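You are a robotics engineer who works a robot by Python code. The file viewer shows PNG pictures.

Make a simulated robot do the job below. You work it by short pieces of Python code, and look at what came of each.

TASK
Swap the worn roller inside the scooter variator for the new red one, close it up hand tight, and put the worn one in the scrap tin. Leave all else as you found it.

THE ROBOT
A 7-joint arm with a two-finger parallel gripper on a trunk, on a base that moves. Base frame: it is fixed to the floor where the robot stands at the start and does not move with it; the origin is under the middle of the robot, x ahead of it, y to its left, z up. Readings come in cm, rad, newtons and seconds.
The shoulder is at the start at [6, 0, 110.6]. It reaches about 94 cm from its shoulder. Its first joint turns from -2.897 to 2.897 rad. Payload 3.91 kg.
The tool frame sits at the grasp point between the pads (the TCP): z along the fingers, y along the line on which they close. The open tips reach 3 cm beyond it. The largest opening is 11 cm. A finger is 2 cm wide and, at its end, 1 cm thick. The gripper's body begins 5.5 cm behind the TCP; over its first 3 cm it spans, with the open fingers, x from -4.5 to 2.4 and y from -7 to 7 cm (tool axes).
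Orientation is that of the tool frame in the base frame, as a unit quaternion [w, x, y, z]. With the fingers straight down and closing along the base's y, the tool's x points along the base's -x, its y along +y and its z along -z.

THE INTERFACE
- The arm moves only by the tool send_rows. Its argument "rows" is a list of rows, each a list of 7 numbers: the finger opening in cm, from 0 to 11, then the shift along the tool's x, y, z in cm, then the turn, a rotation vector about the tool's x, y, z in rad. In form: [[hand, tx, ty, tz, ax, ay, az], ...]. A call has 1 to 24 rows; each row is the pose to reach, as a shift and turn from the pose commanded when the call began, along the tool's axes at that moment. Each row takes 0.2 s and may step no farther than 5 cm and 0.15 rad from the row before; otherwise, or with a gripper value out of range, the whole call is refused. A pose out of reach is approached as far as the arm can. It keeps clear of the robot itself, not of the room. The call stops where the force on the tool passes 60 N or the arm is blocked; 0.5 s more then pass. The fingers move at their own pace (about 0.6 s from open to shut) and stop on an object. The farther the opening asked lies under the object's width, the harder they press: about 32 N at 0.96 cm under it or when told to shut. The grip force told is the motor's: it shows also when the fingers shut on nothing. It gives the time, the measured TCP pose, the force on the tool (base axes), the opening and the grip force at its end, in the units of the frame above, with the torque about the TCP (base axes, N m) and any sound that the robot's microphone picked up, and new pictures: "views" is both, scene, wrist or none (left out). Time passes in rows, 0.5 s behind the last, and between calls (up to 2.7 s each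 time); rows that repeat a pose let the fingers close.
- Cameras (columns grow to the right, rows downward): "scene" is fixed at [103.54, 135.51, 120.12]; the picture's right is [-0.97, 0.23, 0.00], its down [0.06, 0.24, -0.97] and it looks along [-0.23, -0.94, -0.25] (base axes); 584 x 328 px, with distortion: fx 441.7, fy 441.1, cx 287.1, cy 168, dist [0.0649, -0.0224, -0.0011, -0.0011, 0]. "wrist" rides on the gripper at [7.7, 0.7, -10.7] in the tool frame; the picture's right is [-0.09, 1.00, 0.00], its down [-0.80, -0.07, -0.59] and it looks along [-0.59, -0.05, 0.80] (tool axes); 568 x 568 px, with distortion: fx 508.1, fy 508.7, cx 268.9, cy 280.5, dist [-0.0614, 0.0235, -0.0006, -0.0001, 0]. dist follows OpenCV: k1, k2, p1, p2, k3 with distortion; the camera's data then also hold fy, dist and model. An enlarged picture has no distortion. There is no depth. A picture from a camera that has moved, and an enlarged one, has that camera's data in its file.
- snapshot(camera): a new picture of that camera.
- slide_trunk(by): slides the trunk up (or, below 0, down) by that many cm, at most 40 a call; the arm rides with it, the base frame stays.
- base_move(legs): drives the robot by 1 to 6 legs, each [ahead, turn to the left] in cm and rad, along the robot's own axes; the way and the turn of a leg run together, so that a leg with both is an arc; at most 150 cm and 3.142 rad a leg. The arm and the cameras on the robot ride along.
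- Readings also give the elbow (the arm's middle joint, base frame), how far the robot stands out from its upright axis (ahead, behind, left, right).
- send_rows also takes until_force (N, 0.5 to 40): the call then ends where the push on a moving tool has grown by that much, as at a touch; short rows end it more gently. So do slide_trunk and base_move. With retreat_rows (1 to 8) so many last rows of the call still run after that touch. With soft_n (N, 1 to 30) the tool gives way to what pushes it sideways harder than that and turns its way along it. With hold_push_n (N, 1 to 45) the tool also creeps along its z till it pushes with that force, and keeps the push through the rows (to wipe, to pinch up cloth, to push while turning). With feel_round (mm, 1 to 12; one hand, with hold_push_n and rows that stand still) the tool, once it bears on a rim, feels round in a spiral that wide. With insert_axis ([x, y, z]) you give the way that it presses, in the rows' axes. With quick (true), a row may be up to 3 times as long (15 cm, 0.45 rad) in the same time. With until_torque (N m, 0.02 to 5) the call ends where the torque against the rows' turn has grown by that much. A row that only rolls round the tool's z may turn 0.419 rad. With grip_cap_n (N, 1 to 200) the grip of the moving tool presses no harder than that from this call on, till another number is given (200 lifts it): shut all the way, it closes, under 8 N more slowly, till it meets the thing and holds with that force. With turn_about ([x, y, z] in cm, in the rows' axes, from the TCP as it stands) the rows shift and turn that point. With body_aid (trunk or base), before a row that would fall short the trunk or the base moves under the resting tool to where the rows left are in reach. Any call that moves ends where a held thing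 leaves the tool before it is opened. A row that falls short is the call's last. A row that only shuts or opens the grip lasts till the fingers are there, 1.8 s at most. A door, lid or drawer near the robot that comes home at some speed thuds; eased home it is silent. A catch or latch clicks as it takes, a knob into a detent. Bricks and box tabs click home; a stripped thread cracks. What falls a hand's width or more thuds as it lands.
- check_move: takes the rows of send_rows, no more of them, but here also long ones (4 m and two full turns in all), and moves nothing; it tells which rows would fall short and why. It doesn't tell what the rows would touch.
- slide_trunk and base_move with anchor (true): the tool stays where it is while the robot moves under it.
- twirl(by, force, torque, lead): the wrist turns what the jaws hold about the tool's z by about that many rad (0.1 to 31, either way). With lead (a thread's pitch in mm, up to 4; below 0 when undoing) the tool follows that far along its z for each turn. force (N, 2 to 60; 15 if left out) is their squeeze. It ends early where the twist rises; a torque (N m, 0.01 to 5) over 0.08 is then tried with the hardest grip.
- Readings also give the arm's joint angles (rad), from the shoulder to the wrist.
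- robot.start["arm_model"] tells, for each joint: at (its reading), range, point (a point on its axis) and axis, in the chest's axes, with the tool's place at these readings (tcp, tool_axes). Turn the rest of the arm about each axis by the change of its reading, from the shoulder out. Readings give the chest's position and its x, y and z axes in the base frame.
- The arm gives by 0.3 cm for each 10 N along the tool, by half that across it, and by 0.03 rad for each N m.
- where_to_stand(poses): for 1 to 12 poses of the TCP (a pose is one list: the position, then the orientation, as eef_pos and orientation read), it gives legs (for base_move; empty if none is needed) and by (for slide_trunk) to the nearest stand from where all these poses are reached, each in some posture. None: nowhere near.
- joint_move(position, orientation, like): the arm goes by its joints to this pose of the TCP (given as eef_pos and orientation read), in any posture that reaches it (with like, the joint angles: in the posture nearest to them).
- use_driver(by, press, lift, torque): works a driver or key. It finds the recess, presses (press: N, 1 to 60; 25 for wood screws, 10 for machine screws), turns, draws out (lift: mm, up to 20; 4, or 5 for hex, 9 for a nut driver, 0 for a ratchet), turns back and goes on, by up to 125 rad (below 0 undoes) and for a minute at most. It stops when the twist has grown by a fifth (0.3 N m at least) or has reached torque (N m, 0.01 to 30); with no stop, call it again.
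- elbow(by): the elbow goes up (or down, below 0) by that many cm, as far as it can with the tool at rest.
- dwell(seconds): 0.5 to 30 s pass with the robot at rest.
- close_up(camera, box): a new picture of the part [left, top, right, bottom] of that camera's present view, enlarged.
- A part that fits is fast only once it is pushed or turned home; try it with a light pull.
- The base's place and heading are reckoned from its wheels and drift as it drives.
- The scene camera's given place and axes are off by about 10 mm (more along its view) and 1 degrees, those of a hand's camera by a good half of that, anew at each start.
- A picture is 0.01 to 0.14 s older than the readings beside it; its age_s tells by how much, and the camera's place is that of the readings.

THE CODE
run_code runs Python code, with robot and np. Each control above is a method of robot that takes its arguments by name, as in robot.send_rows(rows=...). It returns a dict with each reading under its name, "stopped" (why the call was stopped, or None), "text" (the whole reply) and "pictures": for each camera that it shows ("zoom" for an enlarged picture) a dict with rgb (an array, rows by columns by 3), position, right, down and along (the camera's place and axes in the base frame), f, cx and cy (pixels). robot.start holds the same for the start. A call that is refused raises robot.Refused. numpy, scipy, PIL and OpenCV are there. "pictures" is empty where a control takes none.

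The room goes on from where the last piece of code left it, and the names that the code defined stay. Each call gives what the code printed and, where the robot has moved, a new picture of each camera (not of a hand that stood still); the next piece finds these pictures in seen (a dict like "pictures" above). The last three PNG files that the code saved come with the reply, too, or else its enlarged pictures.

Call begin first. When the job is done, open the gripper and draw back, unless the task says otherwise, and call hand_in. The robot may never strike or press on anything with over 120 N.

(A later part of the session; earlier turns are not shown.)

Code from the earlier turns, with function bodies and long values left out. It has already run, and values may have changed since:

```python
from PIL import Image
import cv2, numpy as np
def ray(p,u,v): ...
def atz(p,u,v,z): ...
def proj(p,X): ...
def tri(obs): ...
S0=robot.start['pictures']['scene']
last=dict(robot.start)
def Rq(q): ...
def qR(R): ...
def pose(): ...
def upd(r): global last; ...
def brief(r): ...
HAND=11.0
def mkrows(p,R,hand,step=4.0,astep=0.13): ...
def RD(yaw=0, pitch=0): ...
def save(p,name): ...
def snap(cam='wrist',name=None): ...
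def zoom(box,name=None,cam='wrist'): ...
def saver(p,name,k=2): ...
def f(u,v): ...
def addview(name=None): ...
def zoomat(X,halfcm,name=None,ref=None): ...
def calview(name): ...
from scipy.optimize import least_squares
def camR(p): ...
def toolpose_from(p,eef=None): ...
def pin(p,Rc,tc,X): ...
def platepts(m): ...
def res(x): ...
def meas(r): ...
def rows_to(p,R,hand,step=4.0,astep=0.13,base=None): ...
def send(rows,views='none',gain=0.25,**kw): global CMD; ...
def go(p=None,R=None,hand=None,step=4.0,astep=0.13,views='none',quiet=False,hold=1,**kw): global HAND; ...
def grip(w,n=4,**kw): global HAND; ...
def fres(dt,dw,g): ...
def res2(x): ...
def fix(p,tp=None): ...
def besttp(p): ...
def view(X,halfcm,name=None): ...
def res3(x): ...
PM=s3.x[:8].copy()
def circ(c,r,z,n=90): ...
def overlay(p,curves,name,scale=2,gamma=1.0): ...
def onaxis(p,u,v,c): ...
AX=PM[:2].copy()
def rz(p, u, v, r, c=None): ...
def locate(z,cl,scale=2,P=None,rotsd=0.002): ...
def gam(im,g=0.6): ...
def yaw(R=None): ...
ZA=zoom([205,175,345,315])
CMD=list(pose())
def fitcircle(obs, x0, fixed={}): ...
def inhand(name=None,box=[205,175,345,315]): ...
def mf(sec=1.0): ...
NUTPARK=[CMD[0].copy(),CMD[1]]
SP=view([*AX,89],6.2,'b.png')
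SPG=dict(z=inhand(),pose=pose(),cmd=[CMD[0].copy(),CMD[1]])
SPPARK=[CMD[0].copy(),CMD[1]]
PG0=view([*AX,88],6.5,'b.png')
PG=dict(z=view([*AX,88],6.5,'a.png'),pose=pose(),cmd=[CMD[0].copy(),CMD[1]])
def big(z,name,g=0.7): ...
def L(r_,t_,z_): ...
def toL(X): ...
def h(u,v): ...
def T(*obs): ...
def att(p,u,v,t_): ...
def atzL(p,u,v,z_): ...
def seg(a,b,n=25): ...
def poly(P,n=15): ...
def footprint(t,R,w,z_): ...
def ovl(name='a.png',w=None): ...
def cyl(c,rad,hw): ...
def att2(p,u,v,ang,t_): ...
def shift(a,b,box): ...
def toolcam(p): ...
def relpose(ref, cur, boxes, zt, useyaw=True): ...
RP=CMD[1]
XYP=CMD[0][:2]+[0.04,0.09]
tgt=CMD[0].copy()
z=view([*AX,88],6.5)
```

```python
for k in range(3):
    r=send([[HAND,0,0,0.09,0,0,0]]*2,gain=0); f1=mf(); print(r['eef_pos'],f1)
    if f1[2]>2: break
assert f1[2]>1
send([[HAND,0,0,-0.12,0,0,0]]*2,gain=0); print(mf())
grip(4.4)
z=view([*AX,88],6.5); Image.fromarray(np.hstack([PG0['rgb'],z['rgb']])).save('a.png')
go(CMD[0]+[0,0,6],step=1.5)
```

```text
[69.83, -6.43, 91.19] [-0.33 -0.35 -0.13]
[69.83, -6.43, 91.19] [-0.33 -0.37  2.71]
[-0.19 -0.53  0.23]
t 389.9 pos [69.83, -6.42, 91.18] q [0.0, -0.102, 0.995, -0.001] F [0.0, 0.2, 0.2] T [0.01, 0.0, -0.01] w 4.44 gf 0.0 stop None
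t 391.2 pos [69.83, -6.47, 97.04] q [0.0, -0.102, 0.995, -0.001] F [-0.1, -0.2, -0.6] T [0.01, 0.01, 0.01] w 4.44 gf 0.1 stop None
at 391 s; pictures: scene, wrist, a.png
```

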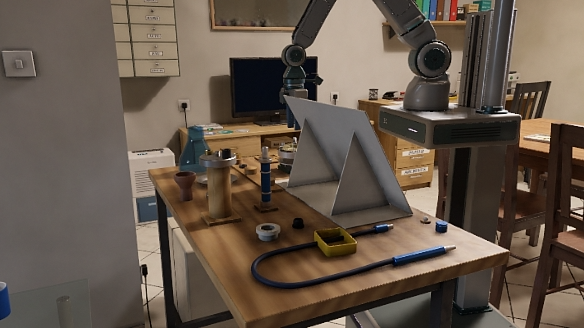

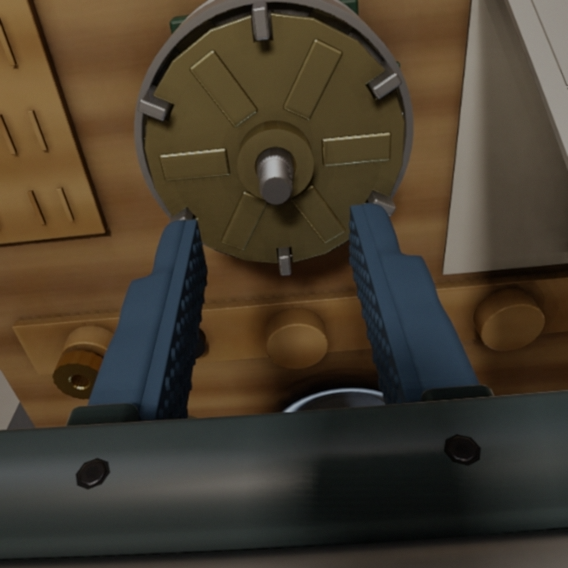

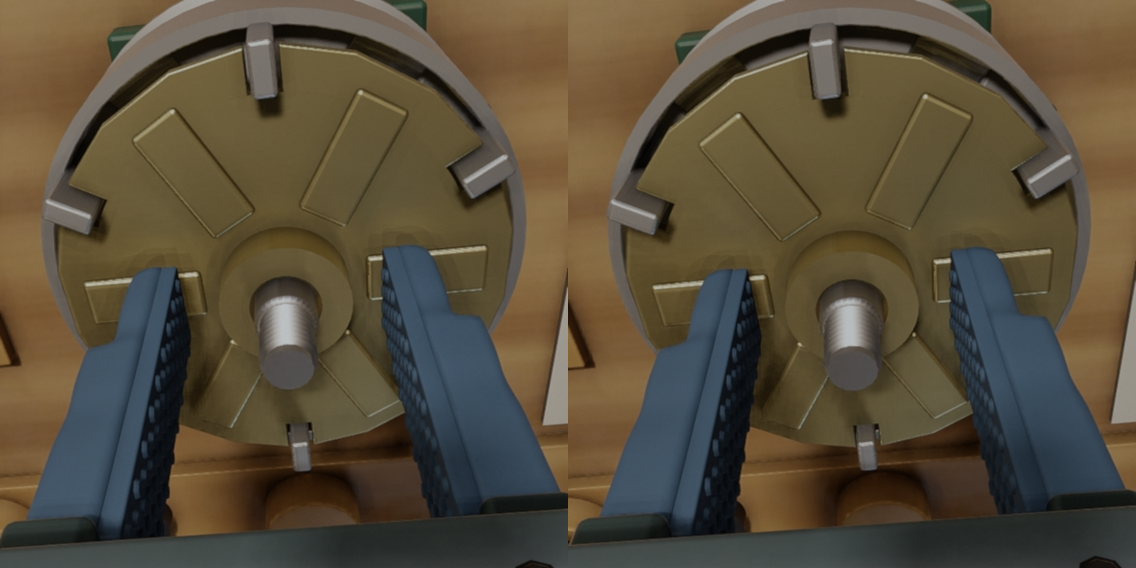

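```python
go([*SPPARK[0][:2],97],RD(12.3),quiet=True,hand=4.2)
go([*SPPARK[0][:2],86],RD(12.3),step=3,until_force=6)
go([*SPPARK[0][:2],84.3],RD(12.3),step=0.4,until_force=4)
z=inhand(); Image.fromarray(gam(np.hstack([SPG['z']['rgb'],z['rgb']]))).save('a.png'); print(mf())
```

```text
t 397.8 pos [86.74, -10.69, 85.98] q [-0.002, -0.106, 0.994, -0.001] F [-0.4, 0.4, -0.1] T [0.03, -0.03, -0.01] w 4.27 gf 0.1 stop None
t 399.4 pos [86.83, -10.76, 84.28] q [-0.002, -0.106, 0.994, -0.001] F [-0.3, 0.2, 0.3] T [0.01, 0.0, 0.02] w 4.27 gf 0.0 stop None
[-0.08  0.18 -0.17]
at 400 s; pictures: scene, wrist, a.png
```

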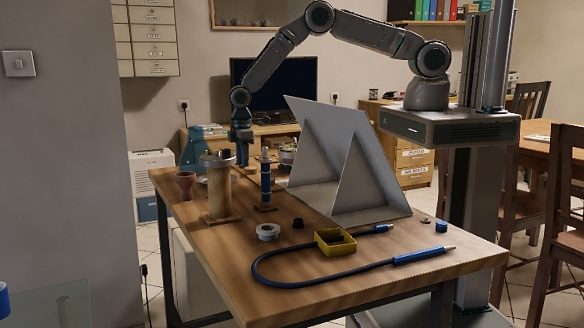

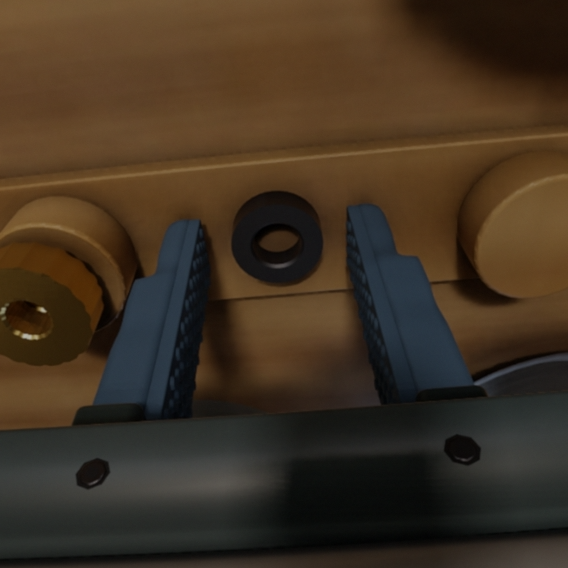

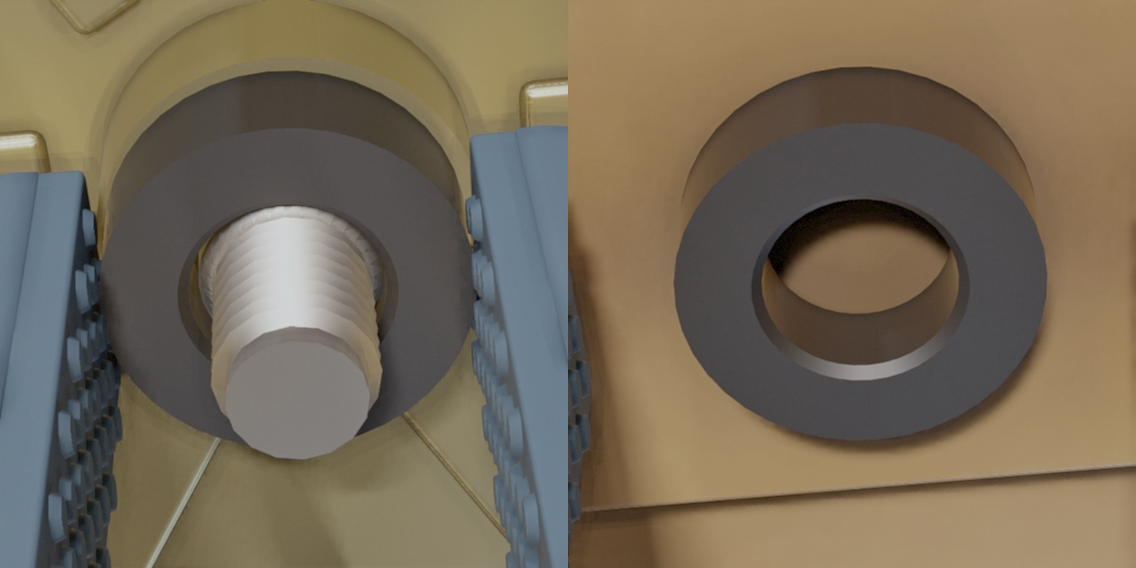

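```python
send([[HAND,0,0,0.06,0,0,0]]*2,gain=0)
r=grip(0,n=7,grip_cap_n=20); print(mf())
go(CMD[0]+[0,0,2],step=0.5,quiet=True)
go([*SPPARK[0][:2],97],RD(12.3),quiet=True,step=3)
go([*AX,97],RD(12.3),quiet=True,step=3)
go([AX[0]+0.05,AX[1],94.7],RD(12.3),step=0.5,until_force=4)
SH=inhand('a.png')
z=view([*AX,88.5],4.5); 
overlay(z,[platepts(PM),circ(AX,0.5,91.05)],'b.png',gamma=0.6); print(z['tp'][0])
```

```text
t 403.2 pos [86.86, -10.76, 84.26] q [-0.002, -0.106, 0.994, -0.001] F [-0.5, 0.6, 0.3] T [-0.01, -0.01, -0.02] w 2.7 gf 17.9 stop None
[-0.12  0.06  0.37]
t 409.8 pos [69.57, -6.52, 94.61] q [0.003, -0.106, 0.994, -0.001] F [0.1, 0.3, -0.5] T [0.0, 0.0, -0.01] w 2.7 gf 18.4 stop None
[69.572 -6.523 94.595]
at 410 s; pictures: scene, wrist, a.png, b.png
```

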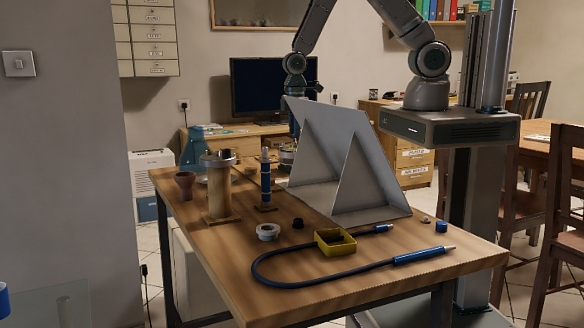

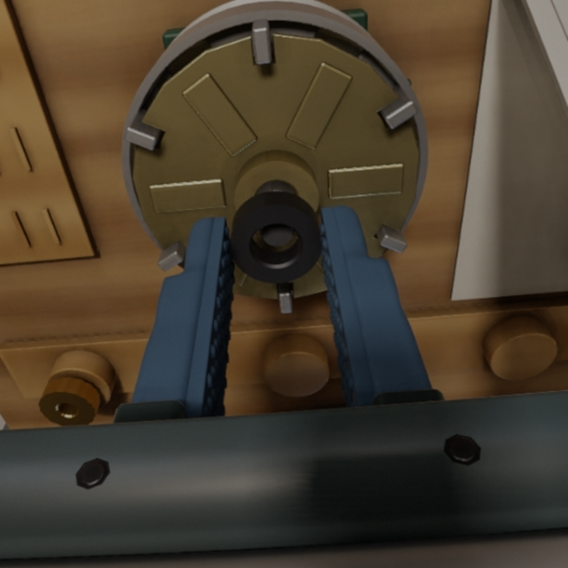

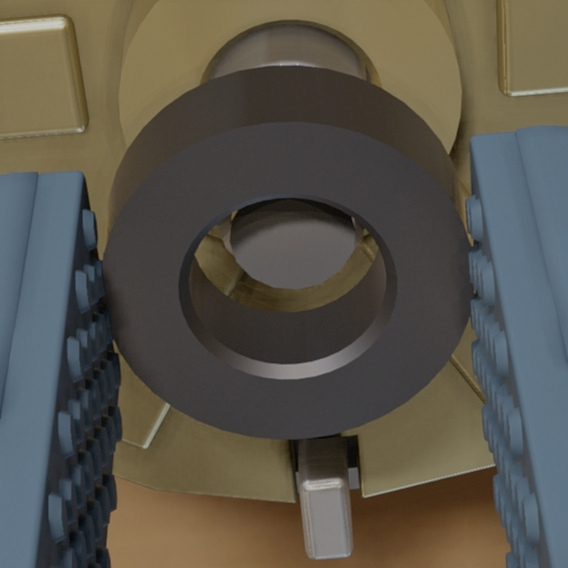

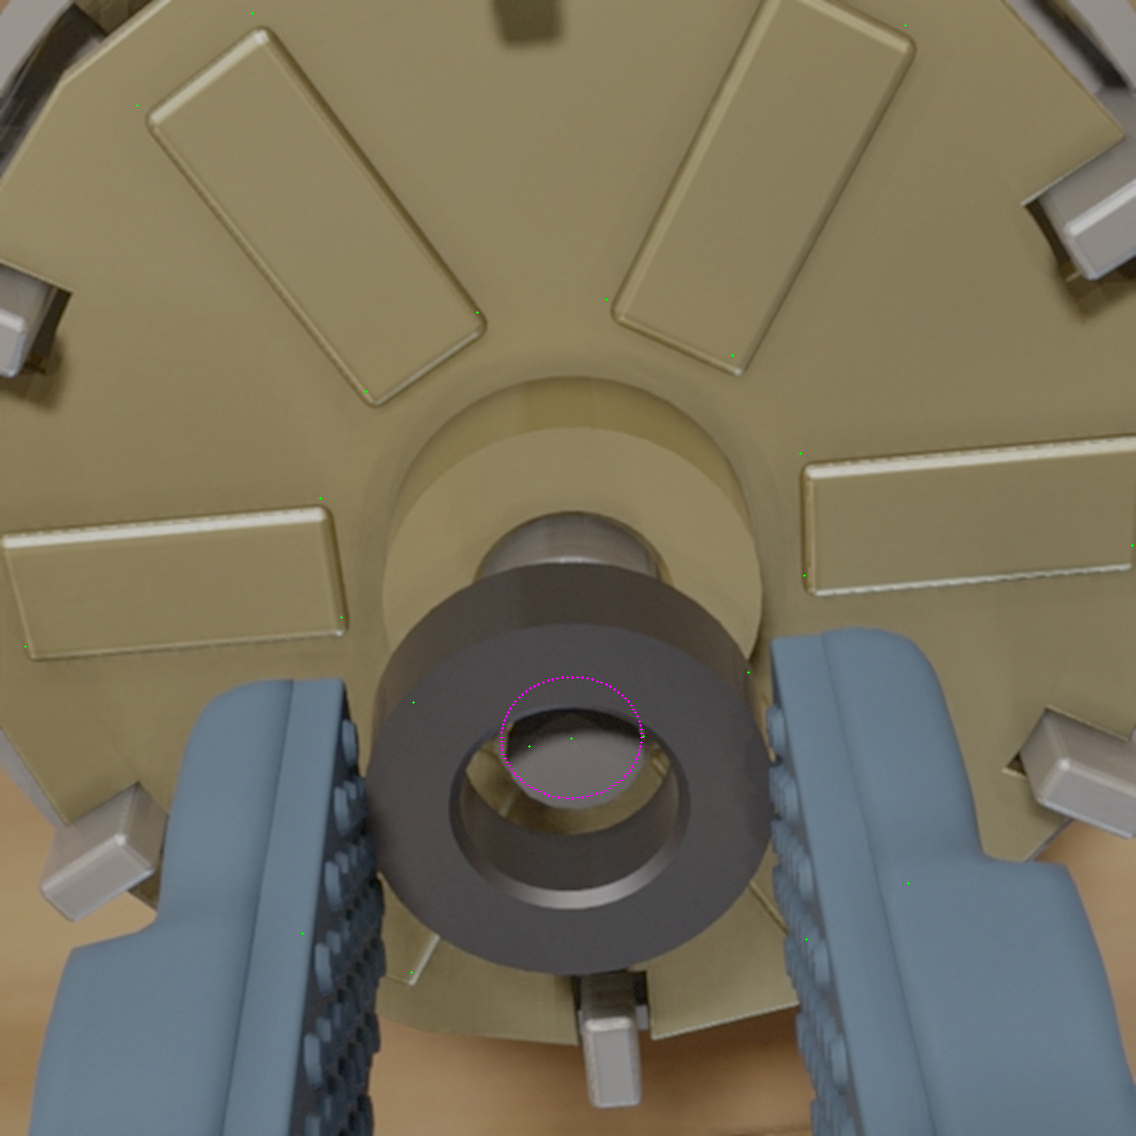

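```python
XYS=CMD[0][:2]+[0.1,0.08]
r=go([*XYS,93.3],RD(12.3),step=0.15,until_force=3); print(mf())
z1=inhand()
if not r['stopped']:
    r=go([*XYS,91.8],RD(12.3),step=0.12,until_force=3,hold=0); print(mf())
z2=inhand(); Image.fromarray(gam(np.hstack([z1['rgb'],z2['rgb']]))).save('a.png')
```

```text
t 412.2 pos [69.66, -6.33, 93.17] q [0.003, -0.106, 0.994, -0.001] F [0.3, -0.2, 0.0] T [-0.02, 0.01, 0.01] w 2.7 gf 18.1 stop None
[-0.07 -0.08 -0.21]
t 415.6 pos [69.73, -6.35, 92.29] q [0.003, -0.106, 0.994, -0.001] F [0.3, -0.1, 0.4] T [-0.01, 0.0, 0.01] w 2.7 gf 18.2 stop stopped in row 10: the force on the tool changed by as much as was asked; the commanded pose now lies on the row's line, as far along as the tool got
[0.49 0.25 0.28]
at 417 s; pictures: scene, wrist, a.png
```

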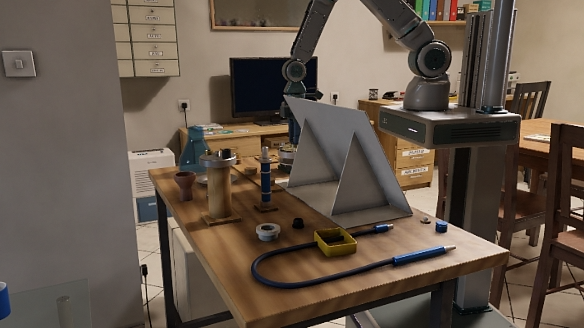

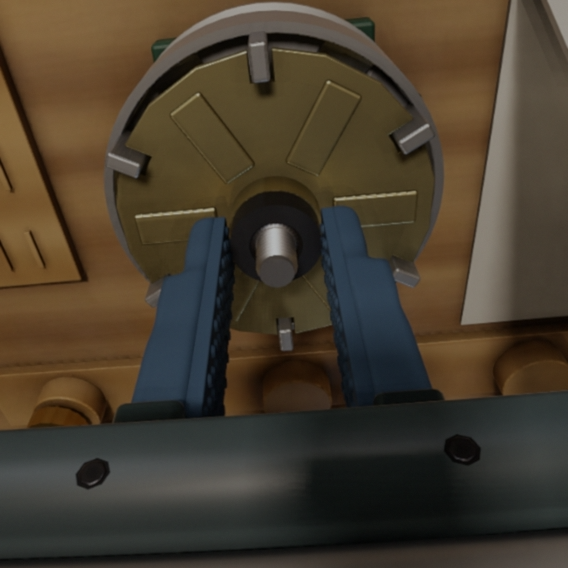

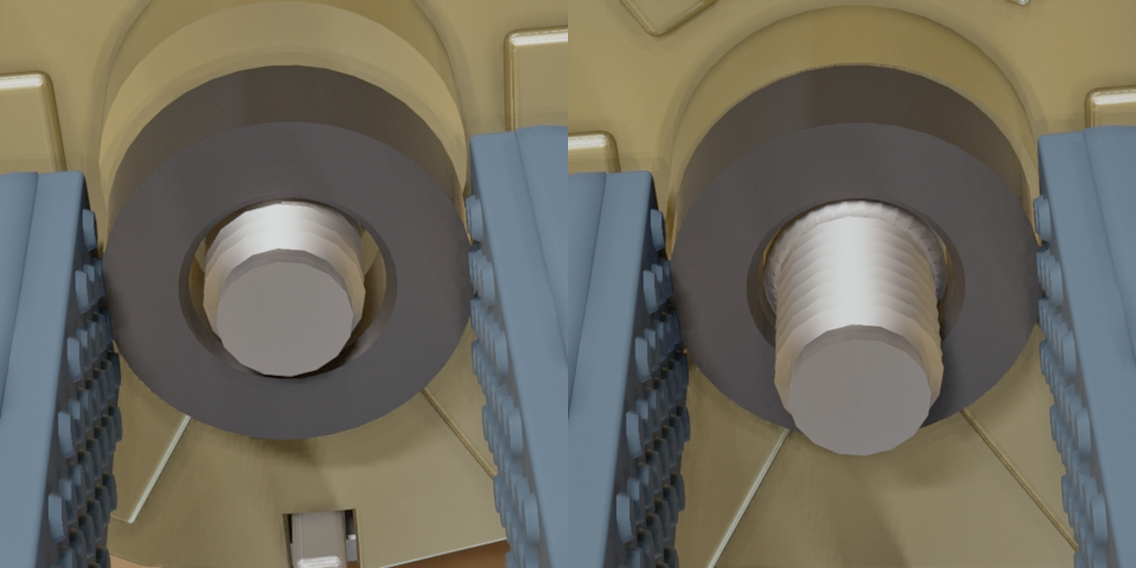

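```python
r=send([[HAND,0,0,0.1,0,0,0]]*2,gain=0); f1=mf(); print(r['eef_pos'],f1)
assert f1[2]>1.2
send([[HAND,0,0,-0.08,0,0,0]]*2,gain=0)
grip(4.4)
go(CMD[0]+[0,0,5],step=1.5)
z=view([*AX,89],6.2); Image.fromarray(gam(np.hstack([SP['rgb'],z['rgb']]),0.7)).save('a.png')
go([*NUTPARK[0][:2],99],RD(13),quiet=True,hand=5.0)
go([*NUTPARK[0][:2],88.5],RD(13),step=3,until_force=6)
go([*NUTPARK[0][:2],86.0],RD(13),step=0.4,until_force=4)
z=inhand('b.png'); print(mf())
```

```text
[69.7, -6.4, 92.3] [ 0.05 -0.02  0.36]
Traceback (most recent call last):
  File "code76", line 3, in <module>
    assert f1[2]>1.2
           ^^^^^^^^^
AssertionError
at 418 s; pictures: scene, wrist
```

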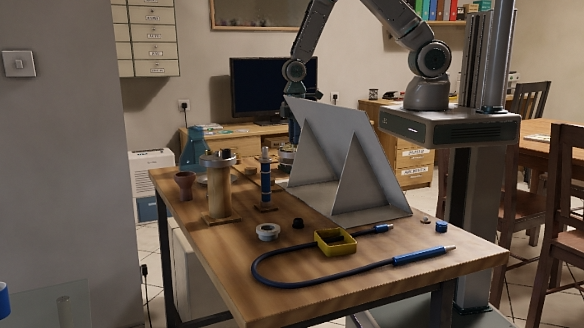

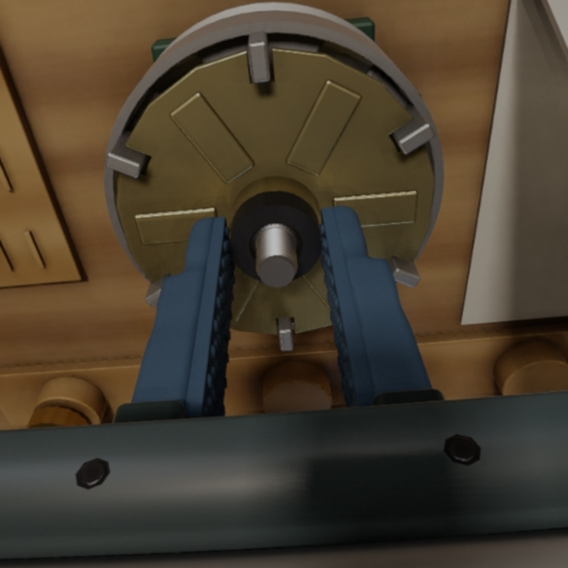

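```python
for k in range(3):
    r=send([[HAND,0,0,0.1,0,0,0]]*2,gain=0); f1=mf(); print(r['eef_pos'],f1)
    if f1[2]>2: break
assert f1[2]>1.2
send([[HAND,0,0,-0.1,0,0,0]]*2,gain=0)
grip(4.4)
CMD=list(pose())
go(CMD[0]+[0,0,4.6],step=1.5)
z=view([*AX,89],6.2); Image.fromarray(gam(np.hstack([SP['rgb'],z['rgb']]),0.7)).save('a.png')
go([*NUTPARK[0][:2],99],RD(13),quiet=True,hand=5.0)
go([*NUTPARK[0][:2],88.5],RD(13),step=3,until_force=6)
go([*NUTPARK[0][:2],86.0],RD(13),step=0.4,until_force=4)
z=inhand('b.png'); print(mf())
```

```text
[69.7, -6.4, 92.29] [-0.78  0.07  5.18]
t 421.3 pos [69.62, -6.43, 92.26] q [0.0, -0.106, 0.994, 0.0] F [-0.1, 0.7, 0.7] T [0.01, 0.07, 0.01] w 4.42 gf 0.1 stop None
t 422.6 pos [69.69, -6.53, 96.98] q [0.0, -0.106, 0.994, 0.0] F [-0.5, -0.1, 0.8] T [0.01, 0.03, 0.0] w 4.42 gf 0.1 stop None
t 428.8 pos [88.46, -17.52, 88.37] q [0.002, -0.115, 0.993, -0.001] F [0.2, -1.1, -0.3] T [0.02, 0.0, -0.04] w 5.03 gf 0.1 stop None
t 430.9 pos [88.55, -17.39, 85.98] q [0.002, -0.115, 0.993, -0.001] F [-0.6, -0.1, -0.6] T [-0.03, -0.04, -0.04] w 5.03 gf 0.1 stop None
[-0.01  0.01 -0.12]
at 432 s; pictures: scene, wrist, a.png, b.png
```

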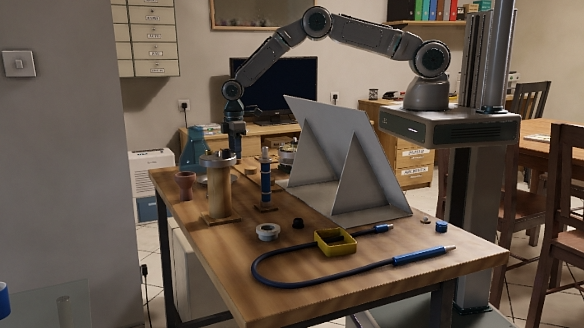

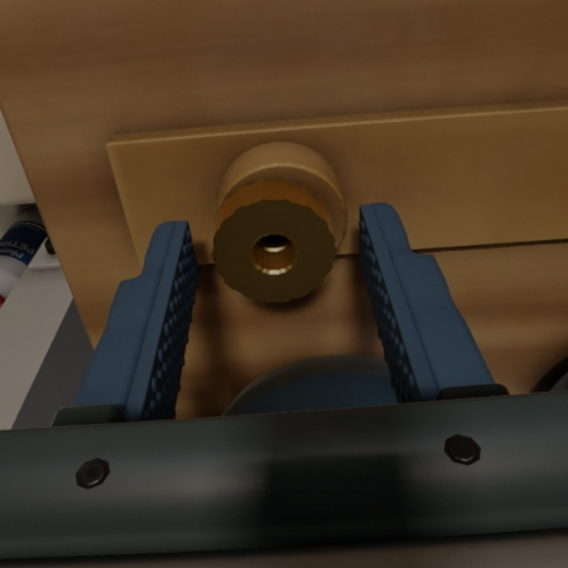

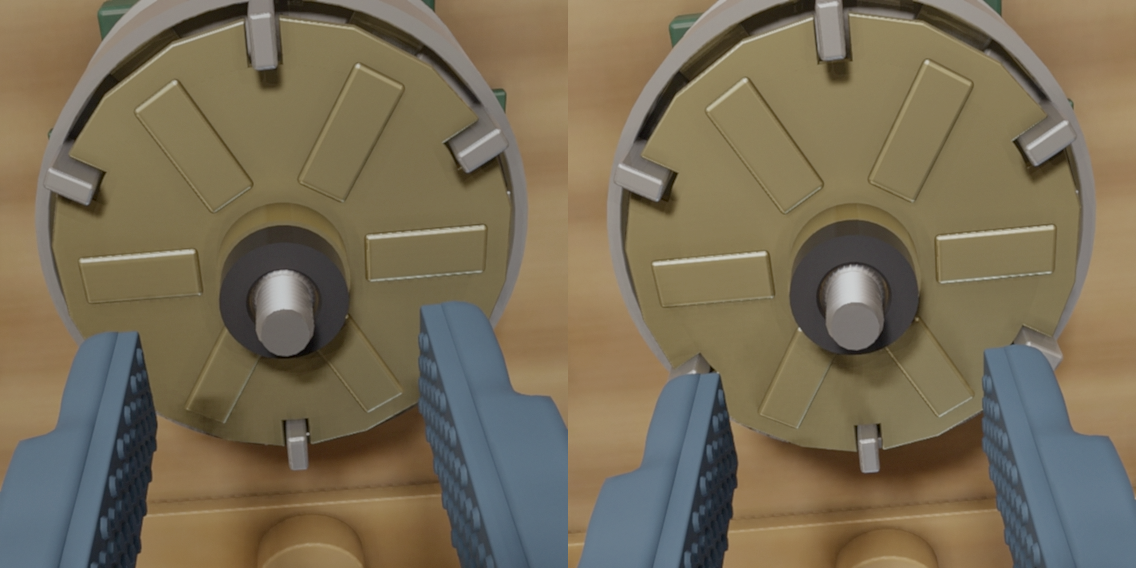

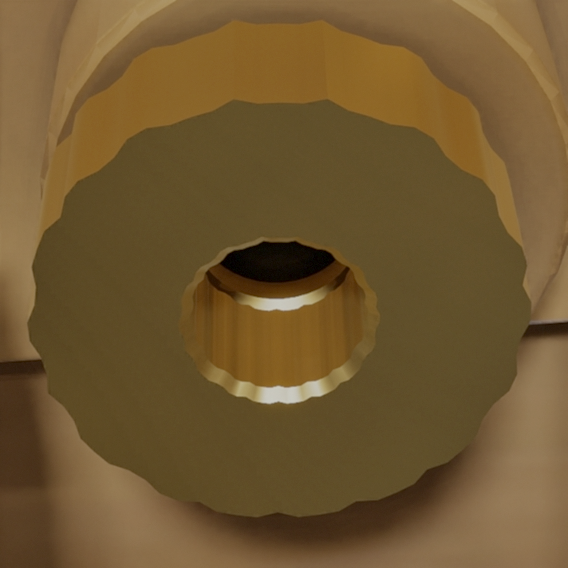

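```python
def nutpos(z,pts,rad=1.8):
    a=toolcam(z)
    def f_(x): return [np.linalg.norm(atz(a,u,v,x[2])[:2]-x[:2])-rad for u,v in pts]
    s_=least_squares(f_,[0,0,1.8]); return s_.x,np.std(s_.fun)
print(nutpos(z,[(236,100),(327,99),(149,128),(414,127),(77,186),(484,183),(34,262),(524,256),(28,329),(530,318),(49,393),(517,381),(82,445),(487,437),(133,480),(440,478),(232,515),(295,516)]))
print('on shaft earlier',atz(toolcam(ZA),290,342,1.80),atz(toolcam(ZA),290,342,1.9))
print(atz(toolcam(z),280,320,1.9),atz(toolcam(z),280,320,2.0))
```

```text
(array([ 0.237, -0.044,  1.822]), np.float64(0.02047077259943756))
on shaft earlier [0.091 0.007 1.8  ] [0.024 0.003 1.9  ]
[ 0.22  -0.051  1.9  ] [ 0.155 -0.056  2.   ]
at 432 s; pictures: none, as the robot has not moved
```

```python
send([[HAND,0.21,-0.04,0.05,0,0,0]]*3,gain=0)
z=inhand('a.png'); print(mf(),last['eef_pos'],last['orientation'])
```

```text
[ 0.2   0.13 -0.27] [88.38, -17.47, 85.87] [0.002, -0.115, 0.993, -0.001]
at 434 s; pictures: scene, wrist, a.png
```

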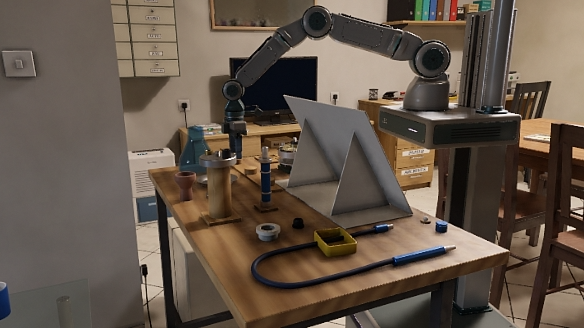

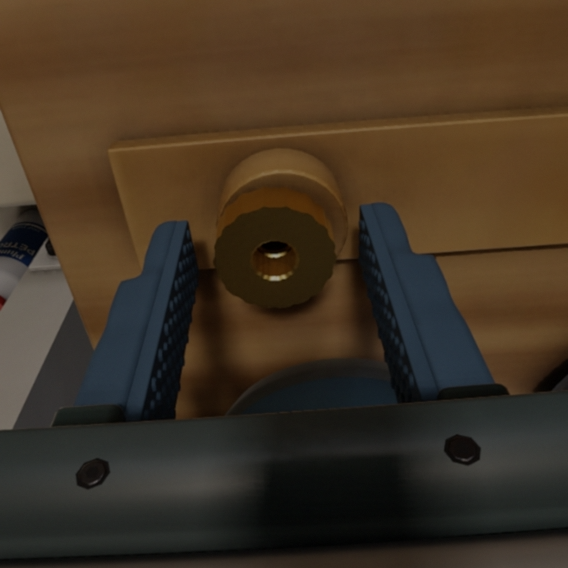

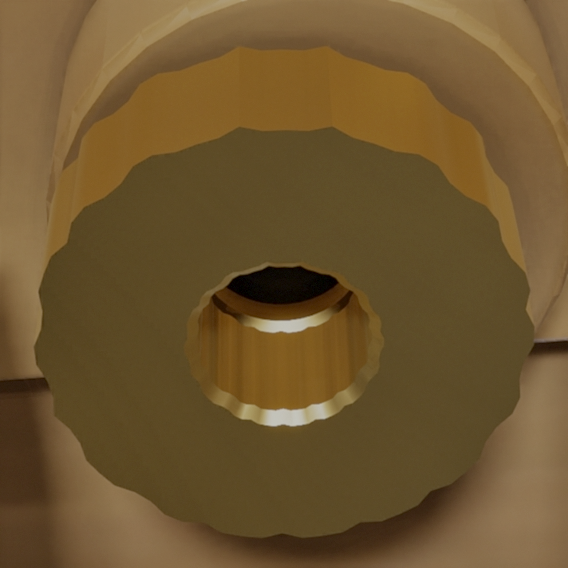

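```python
r=grip(0,n=7,grip_cap_n=25); print(mf())
go(CMD[0]+[0,0,2],step=0.5,quiet=True)
go([*NUTPARK[0][:2],100],RD(13),quiet=True,step=3)
go([73,-12,100],RD(13),quiet=True,step=3)
go([71,-9,100],RD(90),quiet=True,step=3)
go([*AX,99],RD(165),quiet=True,step=3)
go([*AX,95.4],RD(165),step=0.6,until_force=4)
NH=inhand('a.png')
z=view([*AX,88.5],4.5); 
overlay(z,[platepts(PM),circ(AX,0.5,91.05)],'b.png',gamma=0.6); print(z['tp'][0],last['joint angles'])
```

```text
t 435.7 pos [88.39, -17.48, 85.87] q [-0.002, -0.115, 0.993, 0.001] F [-0.9, -0.1, 0.6] T [-0.03, 0.0, 0.0] w 3.41 gf 24.7 stop None
[-0.34  0.02  0.53]
t 448.9 pos [69.61, -6.43, 95.41] q [-0.002, 0.991, -0.132, 0.0] F [-1.5, 0.4, -1.1] T [0.01, 0.01, -0.02] w 3.41 gf 24.4 stop None
[69.581 -6.468 95.404] [0.698, 0.717, 0.686, 2.068, -0.78, 0.63, -2.349]
at 449 s; pictures: scene, wrist, a.png, b.png
```

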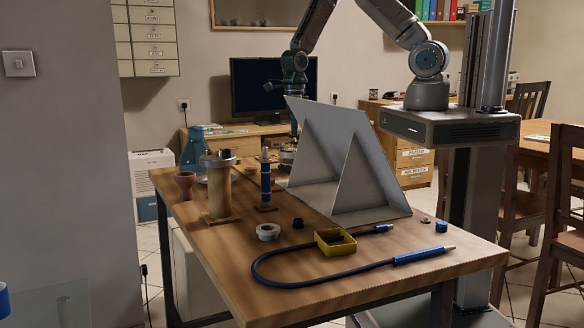

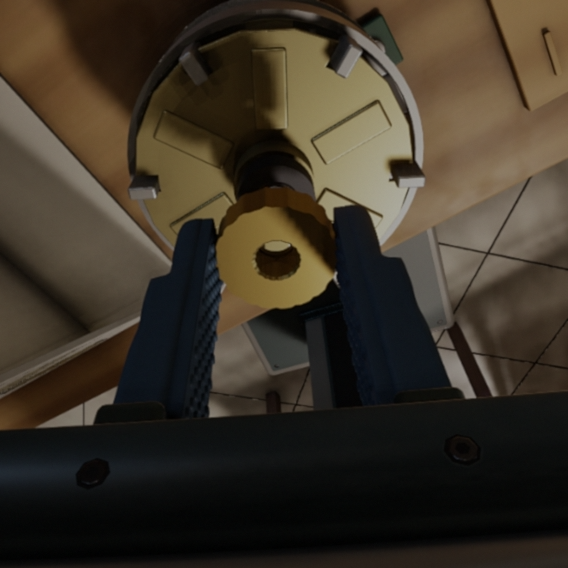

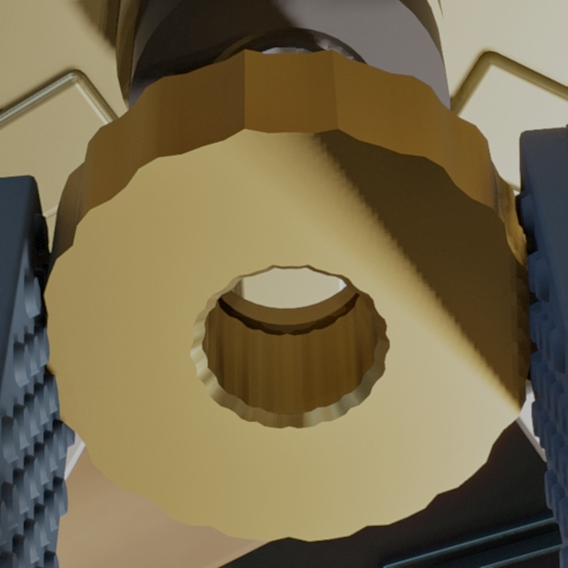

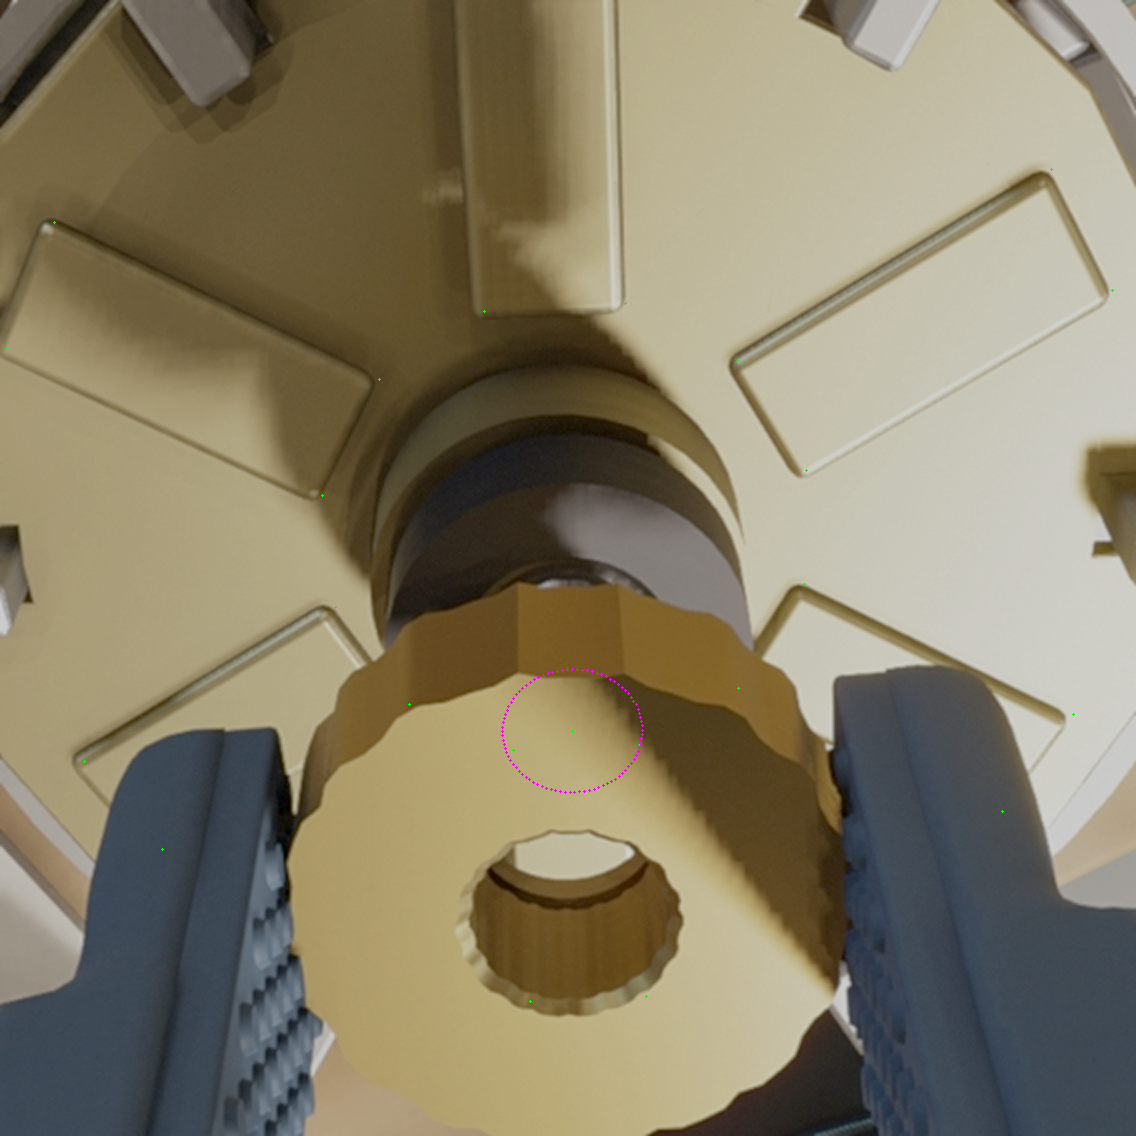

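```python
r=go([AX[0]+0.02,AX[1],93.3],RD(165),step=0.12,until_force=3,hold=0); print(mf())
z=inhand(); Image.fromarray(gam(np.hstack([NH['rgb'],z['rgb']]),0.7)).save('a.png')
```

```text
t 452.2 pos [69.58, -6.45, 93.94] q [-0.002, 0.991, -0.132, 0.0] F [-0.6, 0.9, -0.2] T [0.0, 0.02, 0.0] w 3.41 gf 23.9 stop stopped in row 14: the force on the tool changed by as much as was asked; the commanded pose now lies on the row's line, as far along as the tool got
[0.04 0.11 0.41]
at 453 s; pictures: scene, wrist, a.png
```

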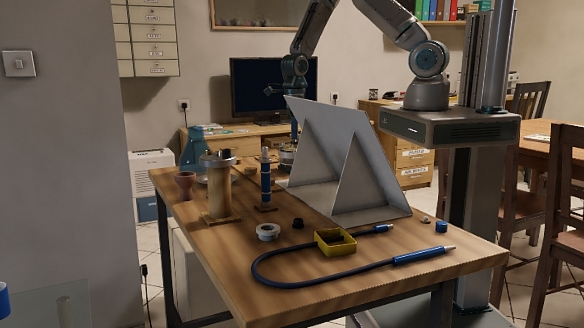

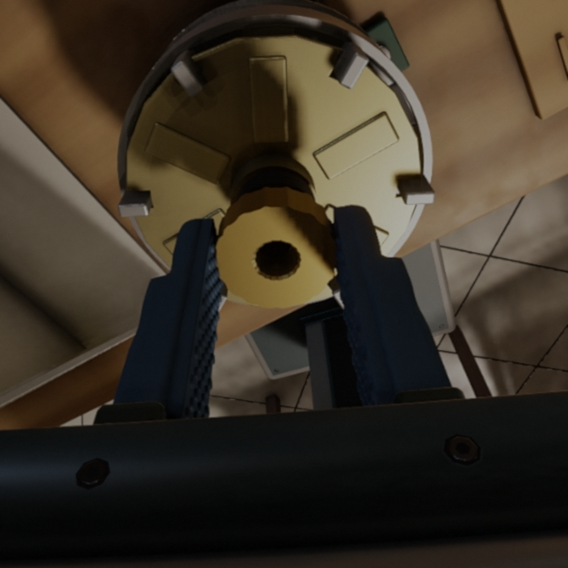

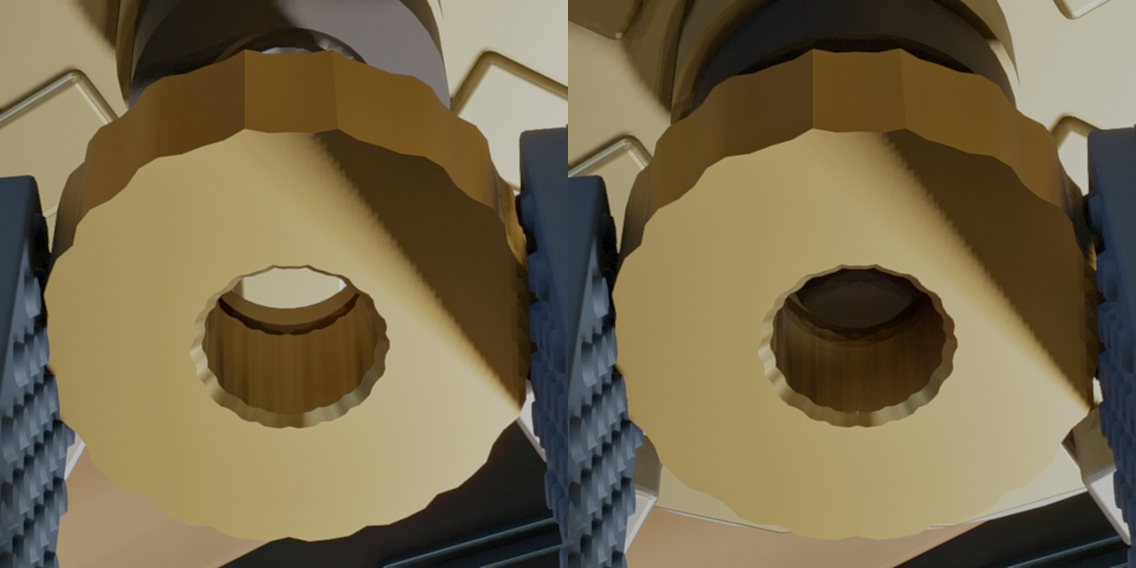

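```python
send([[HAND,0,0,0.08,0,0,0]]*2,gain=0); print(mf())
for k in range(5):
    rows=[[HAND,0,0,0.2*a/6.283,0,0,a] for a in (0.13,0.26,0.39,0.52)]
    r=send(rows,gain=0,until_torque=0.2); print(round(yaw(),1),r['eef_pos'],r['ft_force'],r['wrist_torque'],r['gripper_width'],r['stopped'])
    if r['stopped']: break
print(mf()); print(r['text'])
inhand('a.png');
```

```text
[-0.28 -0.04  0.45]
135.2 [69.58, -6.44, 93.92] [0.6, 0.1, 0.7] [0.04, 0.0, 0.01] 3.41 None
105.4 [69.58, -6.44, 93.91] [-0.3, 2.1, 0.1] [-0.04, 0.03, 0.0] 3.41 None
75.4 [69.59, -6.43, 93.89] [-0.8, 1.8, 2.8] [0.06, 0.02, 0.05] 3.41 None
45.7 [69.49, -6.53, 93.99] [0.4, 0.4, 2.1] [0.0, 0.01, 0.05] 3.41 None
15.9 [69.5, -6.54, 93.97] [0.1, -0.4, 1.5] [-0.01, 0.05, 0.02] 3.41 None
[-0.14 -0.13  2.86]
clock: 460.3
eef_pos: [69.5, -6.54, 93.97]
orientation: [0.001, -0.138, 0.99, -0.001]
ft_force: [0.1, -0.4, 1.5]
wrist_torque: [-0.01, 0.05, 0.02]
gripper_width: 3.41
gripper_force: 24.2
joint angles: [0.171, 0.628, 0.033, 2.066, -0.051, 0.445, -0.375]
elbow: [51.24, -4.08, 144.36]
joints allow a turn about the tool's z of: [4.363, -3.491]
trunk travel left (down, up): [-60.4, 0.6]
robot x, y, heading: [20.12, 0.07, -0.002]
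stands out: [54.4, 25.0, 25.8, 25.8]
chest position: [20.16, -0.11, 115.85]
chest axes: [[1.0, -0.0009, 0.0001], [0.0009, 1.0, -0.0001], [-0.0001, 0.0001, 1.0]]
at 461 s; pictures: scene, wrist, a.png
```

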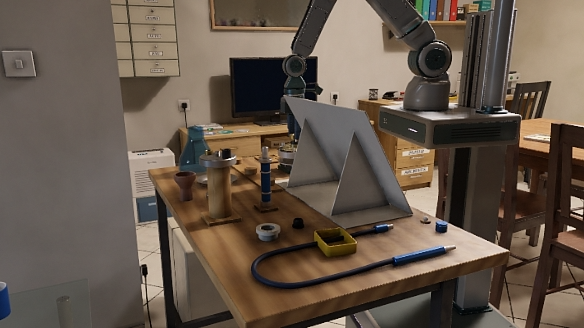

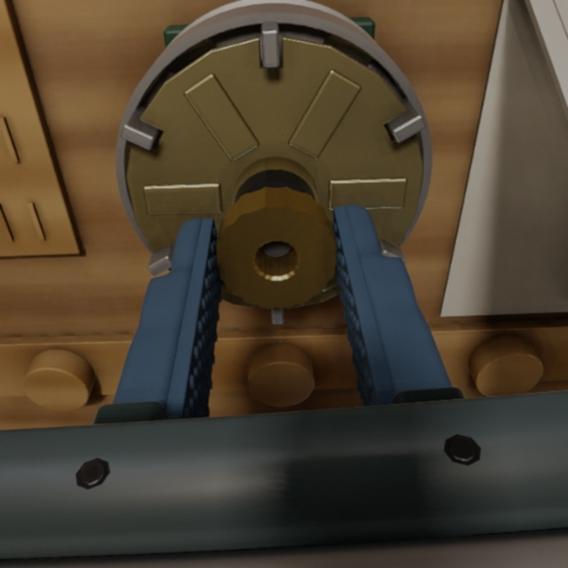

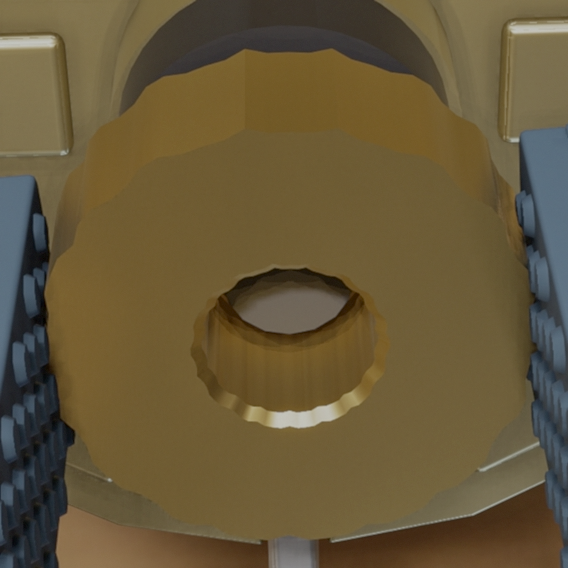

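```python
for k in range(3):
    r=send([[HAND,0,0,-0.1,0,0,0]]*2,gain=0); f1=mf(); print(r['eef_pos'],f1)
    if f1[2]<-2.5: break
NP_=k+1
```

```text
[69.5, -6.54, 93.97] [0.12 0.02 0.4 ]
[69.5, -6.54, 93.97] [-2.56  0.41 -2.42]
[69.5, -6.54, 93.97] [-2.9   0.42 -5.13]
at 466 s; pictures: scene, wrist
```

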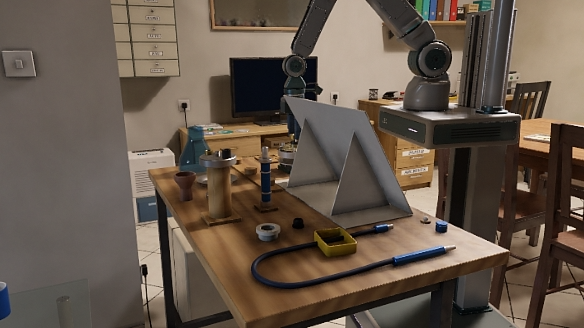

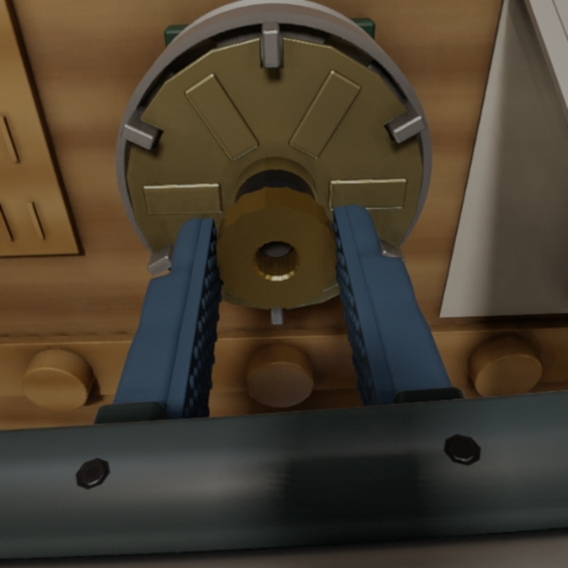

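```python
send([[HAND,0,0,0.2,0,0,0]]*2,gain=0)
grip(4.8,grip_cap_n=200)
CMD=list(pose())
go([*AX,93.8],RD(120),astep=0.14)
for k in range(2):
    r=upd(robot.twirl(by=6.28,force=15,lead=2.0)); CMD=list(pose())
    print(r['eef_pos'],round(yaw(),1),r['gripper_width'],r['text'].split('chest axes')[1].split('\n',1)[1])
    if r['stopped']: break
z=view([*AX,90.5],3.0,'a.png')
```

```text
t 467.4 pos [69.61, -6.45, 94.07] q [0.0, -0.138, 0.99, -0.002] F [0.2, -0.2, -0.2] T [-0.02, 0.03, -0.04] w 4.86 gf 0.1 stop None
t 470.4 pos [69.6, -6.63, 93.56] q [0.0, 0.867, -0.498, -0.003] F [-0.7, -0.8, -0.4] T [0.02, -0.02, -0.03] w 4.86 gf 0.1 stop None
[69.52, -6.49, 93.42] -59.5 5.43 fingers rolled: 6.283
strokes: 3
[69.58, -6.44, 93.4] -59.5 5.43 fingers rolled: 6.283
strokes: 4
at 515 s; pictures: scene, wrist, a.png
```

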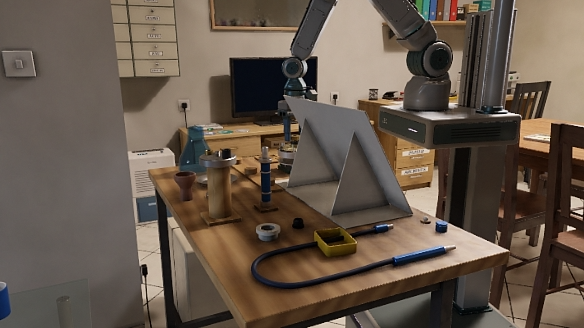

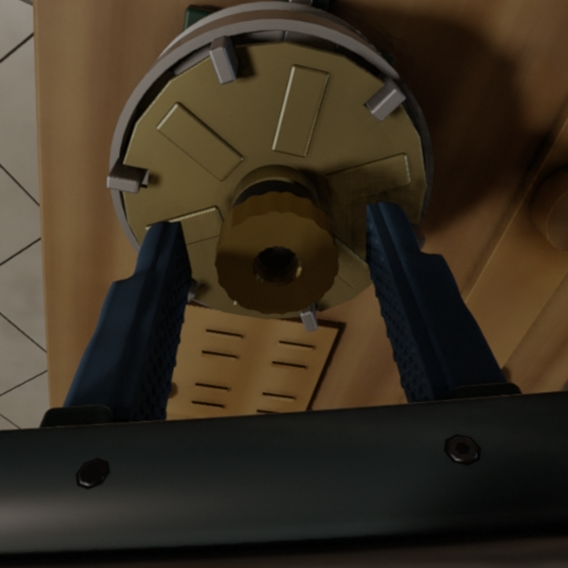

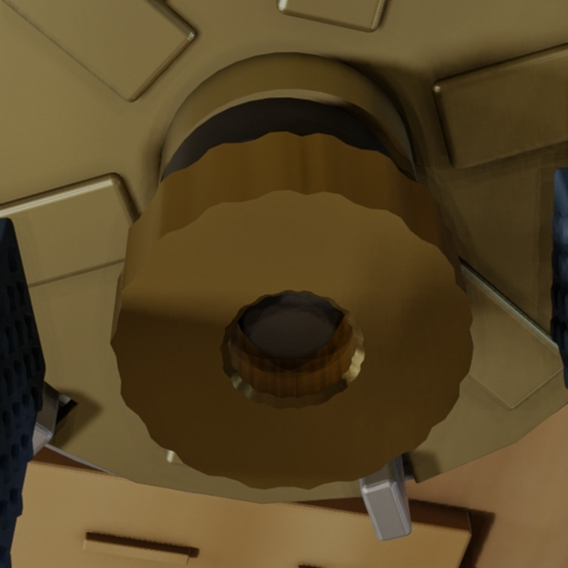

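```python
print(last['joint angles'],last['ft_force'],mf())
S1=snap('scene')
a=cv2.resize(S0['rgb'][80:240,260:430],None,fx=3.3,fy=3.3,interpolation=cv2.INTER_CUBIC);b=cv2.resize(S1['rgb'][80:240,260:430],None,fx=3.3,fy=3.3,interpolation=cv2.INTER_CUBIC)
Image.fromarray(np.hstack([a,b])).save('a.png')
for bx in [(345,100,385,135),(390,195,420,222),(320,205,350,230),(295,110,320,140),(272,172,295,195),(230,55,260,80),(195,145,240,170)]: print(bx,shift(S0,S1,bx))
zoom([255,60,335,125],'b.png',cam='scene');
```

```text
[-0.044, 0.654, -0.234, 2.07, 0.353, 0.449, 0.574] [-0.2, 1.0, 0.7] [ 0.17  0.07 -0.13]
(345, 100, 385, 135) (-0.14, -0.01, 0.93)
(390, 195, 420, 222) (0.06, -0.03, 0.94)
(320, 205, 350, 230) (-0.01, 0.0, 1.0)
(295, 110, 320, 140) (-0.55, -0.23, 0.86)
(272, 172, 295, 195) (-0.22, -0.49, 0.67)
(230, 55, 260, 80) (0.01, 0.01, 1.0)
(195, 145, 240, 170) (0.01, -0.01, 1.0)
at 516 s; pictures: scene, wrist, a.png, b.png
```

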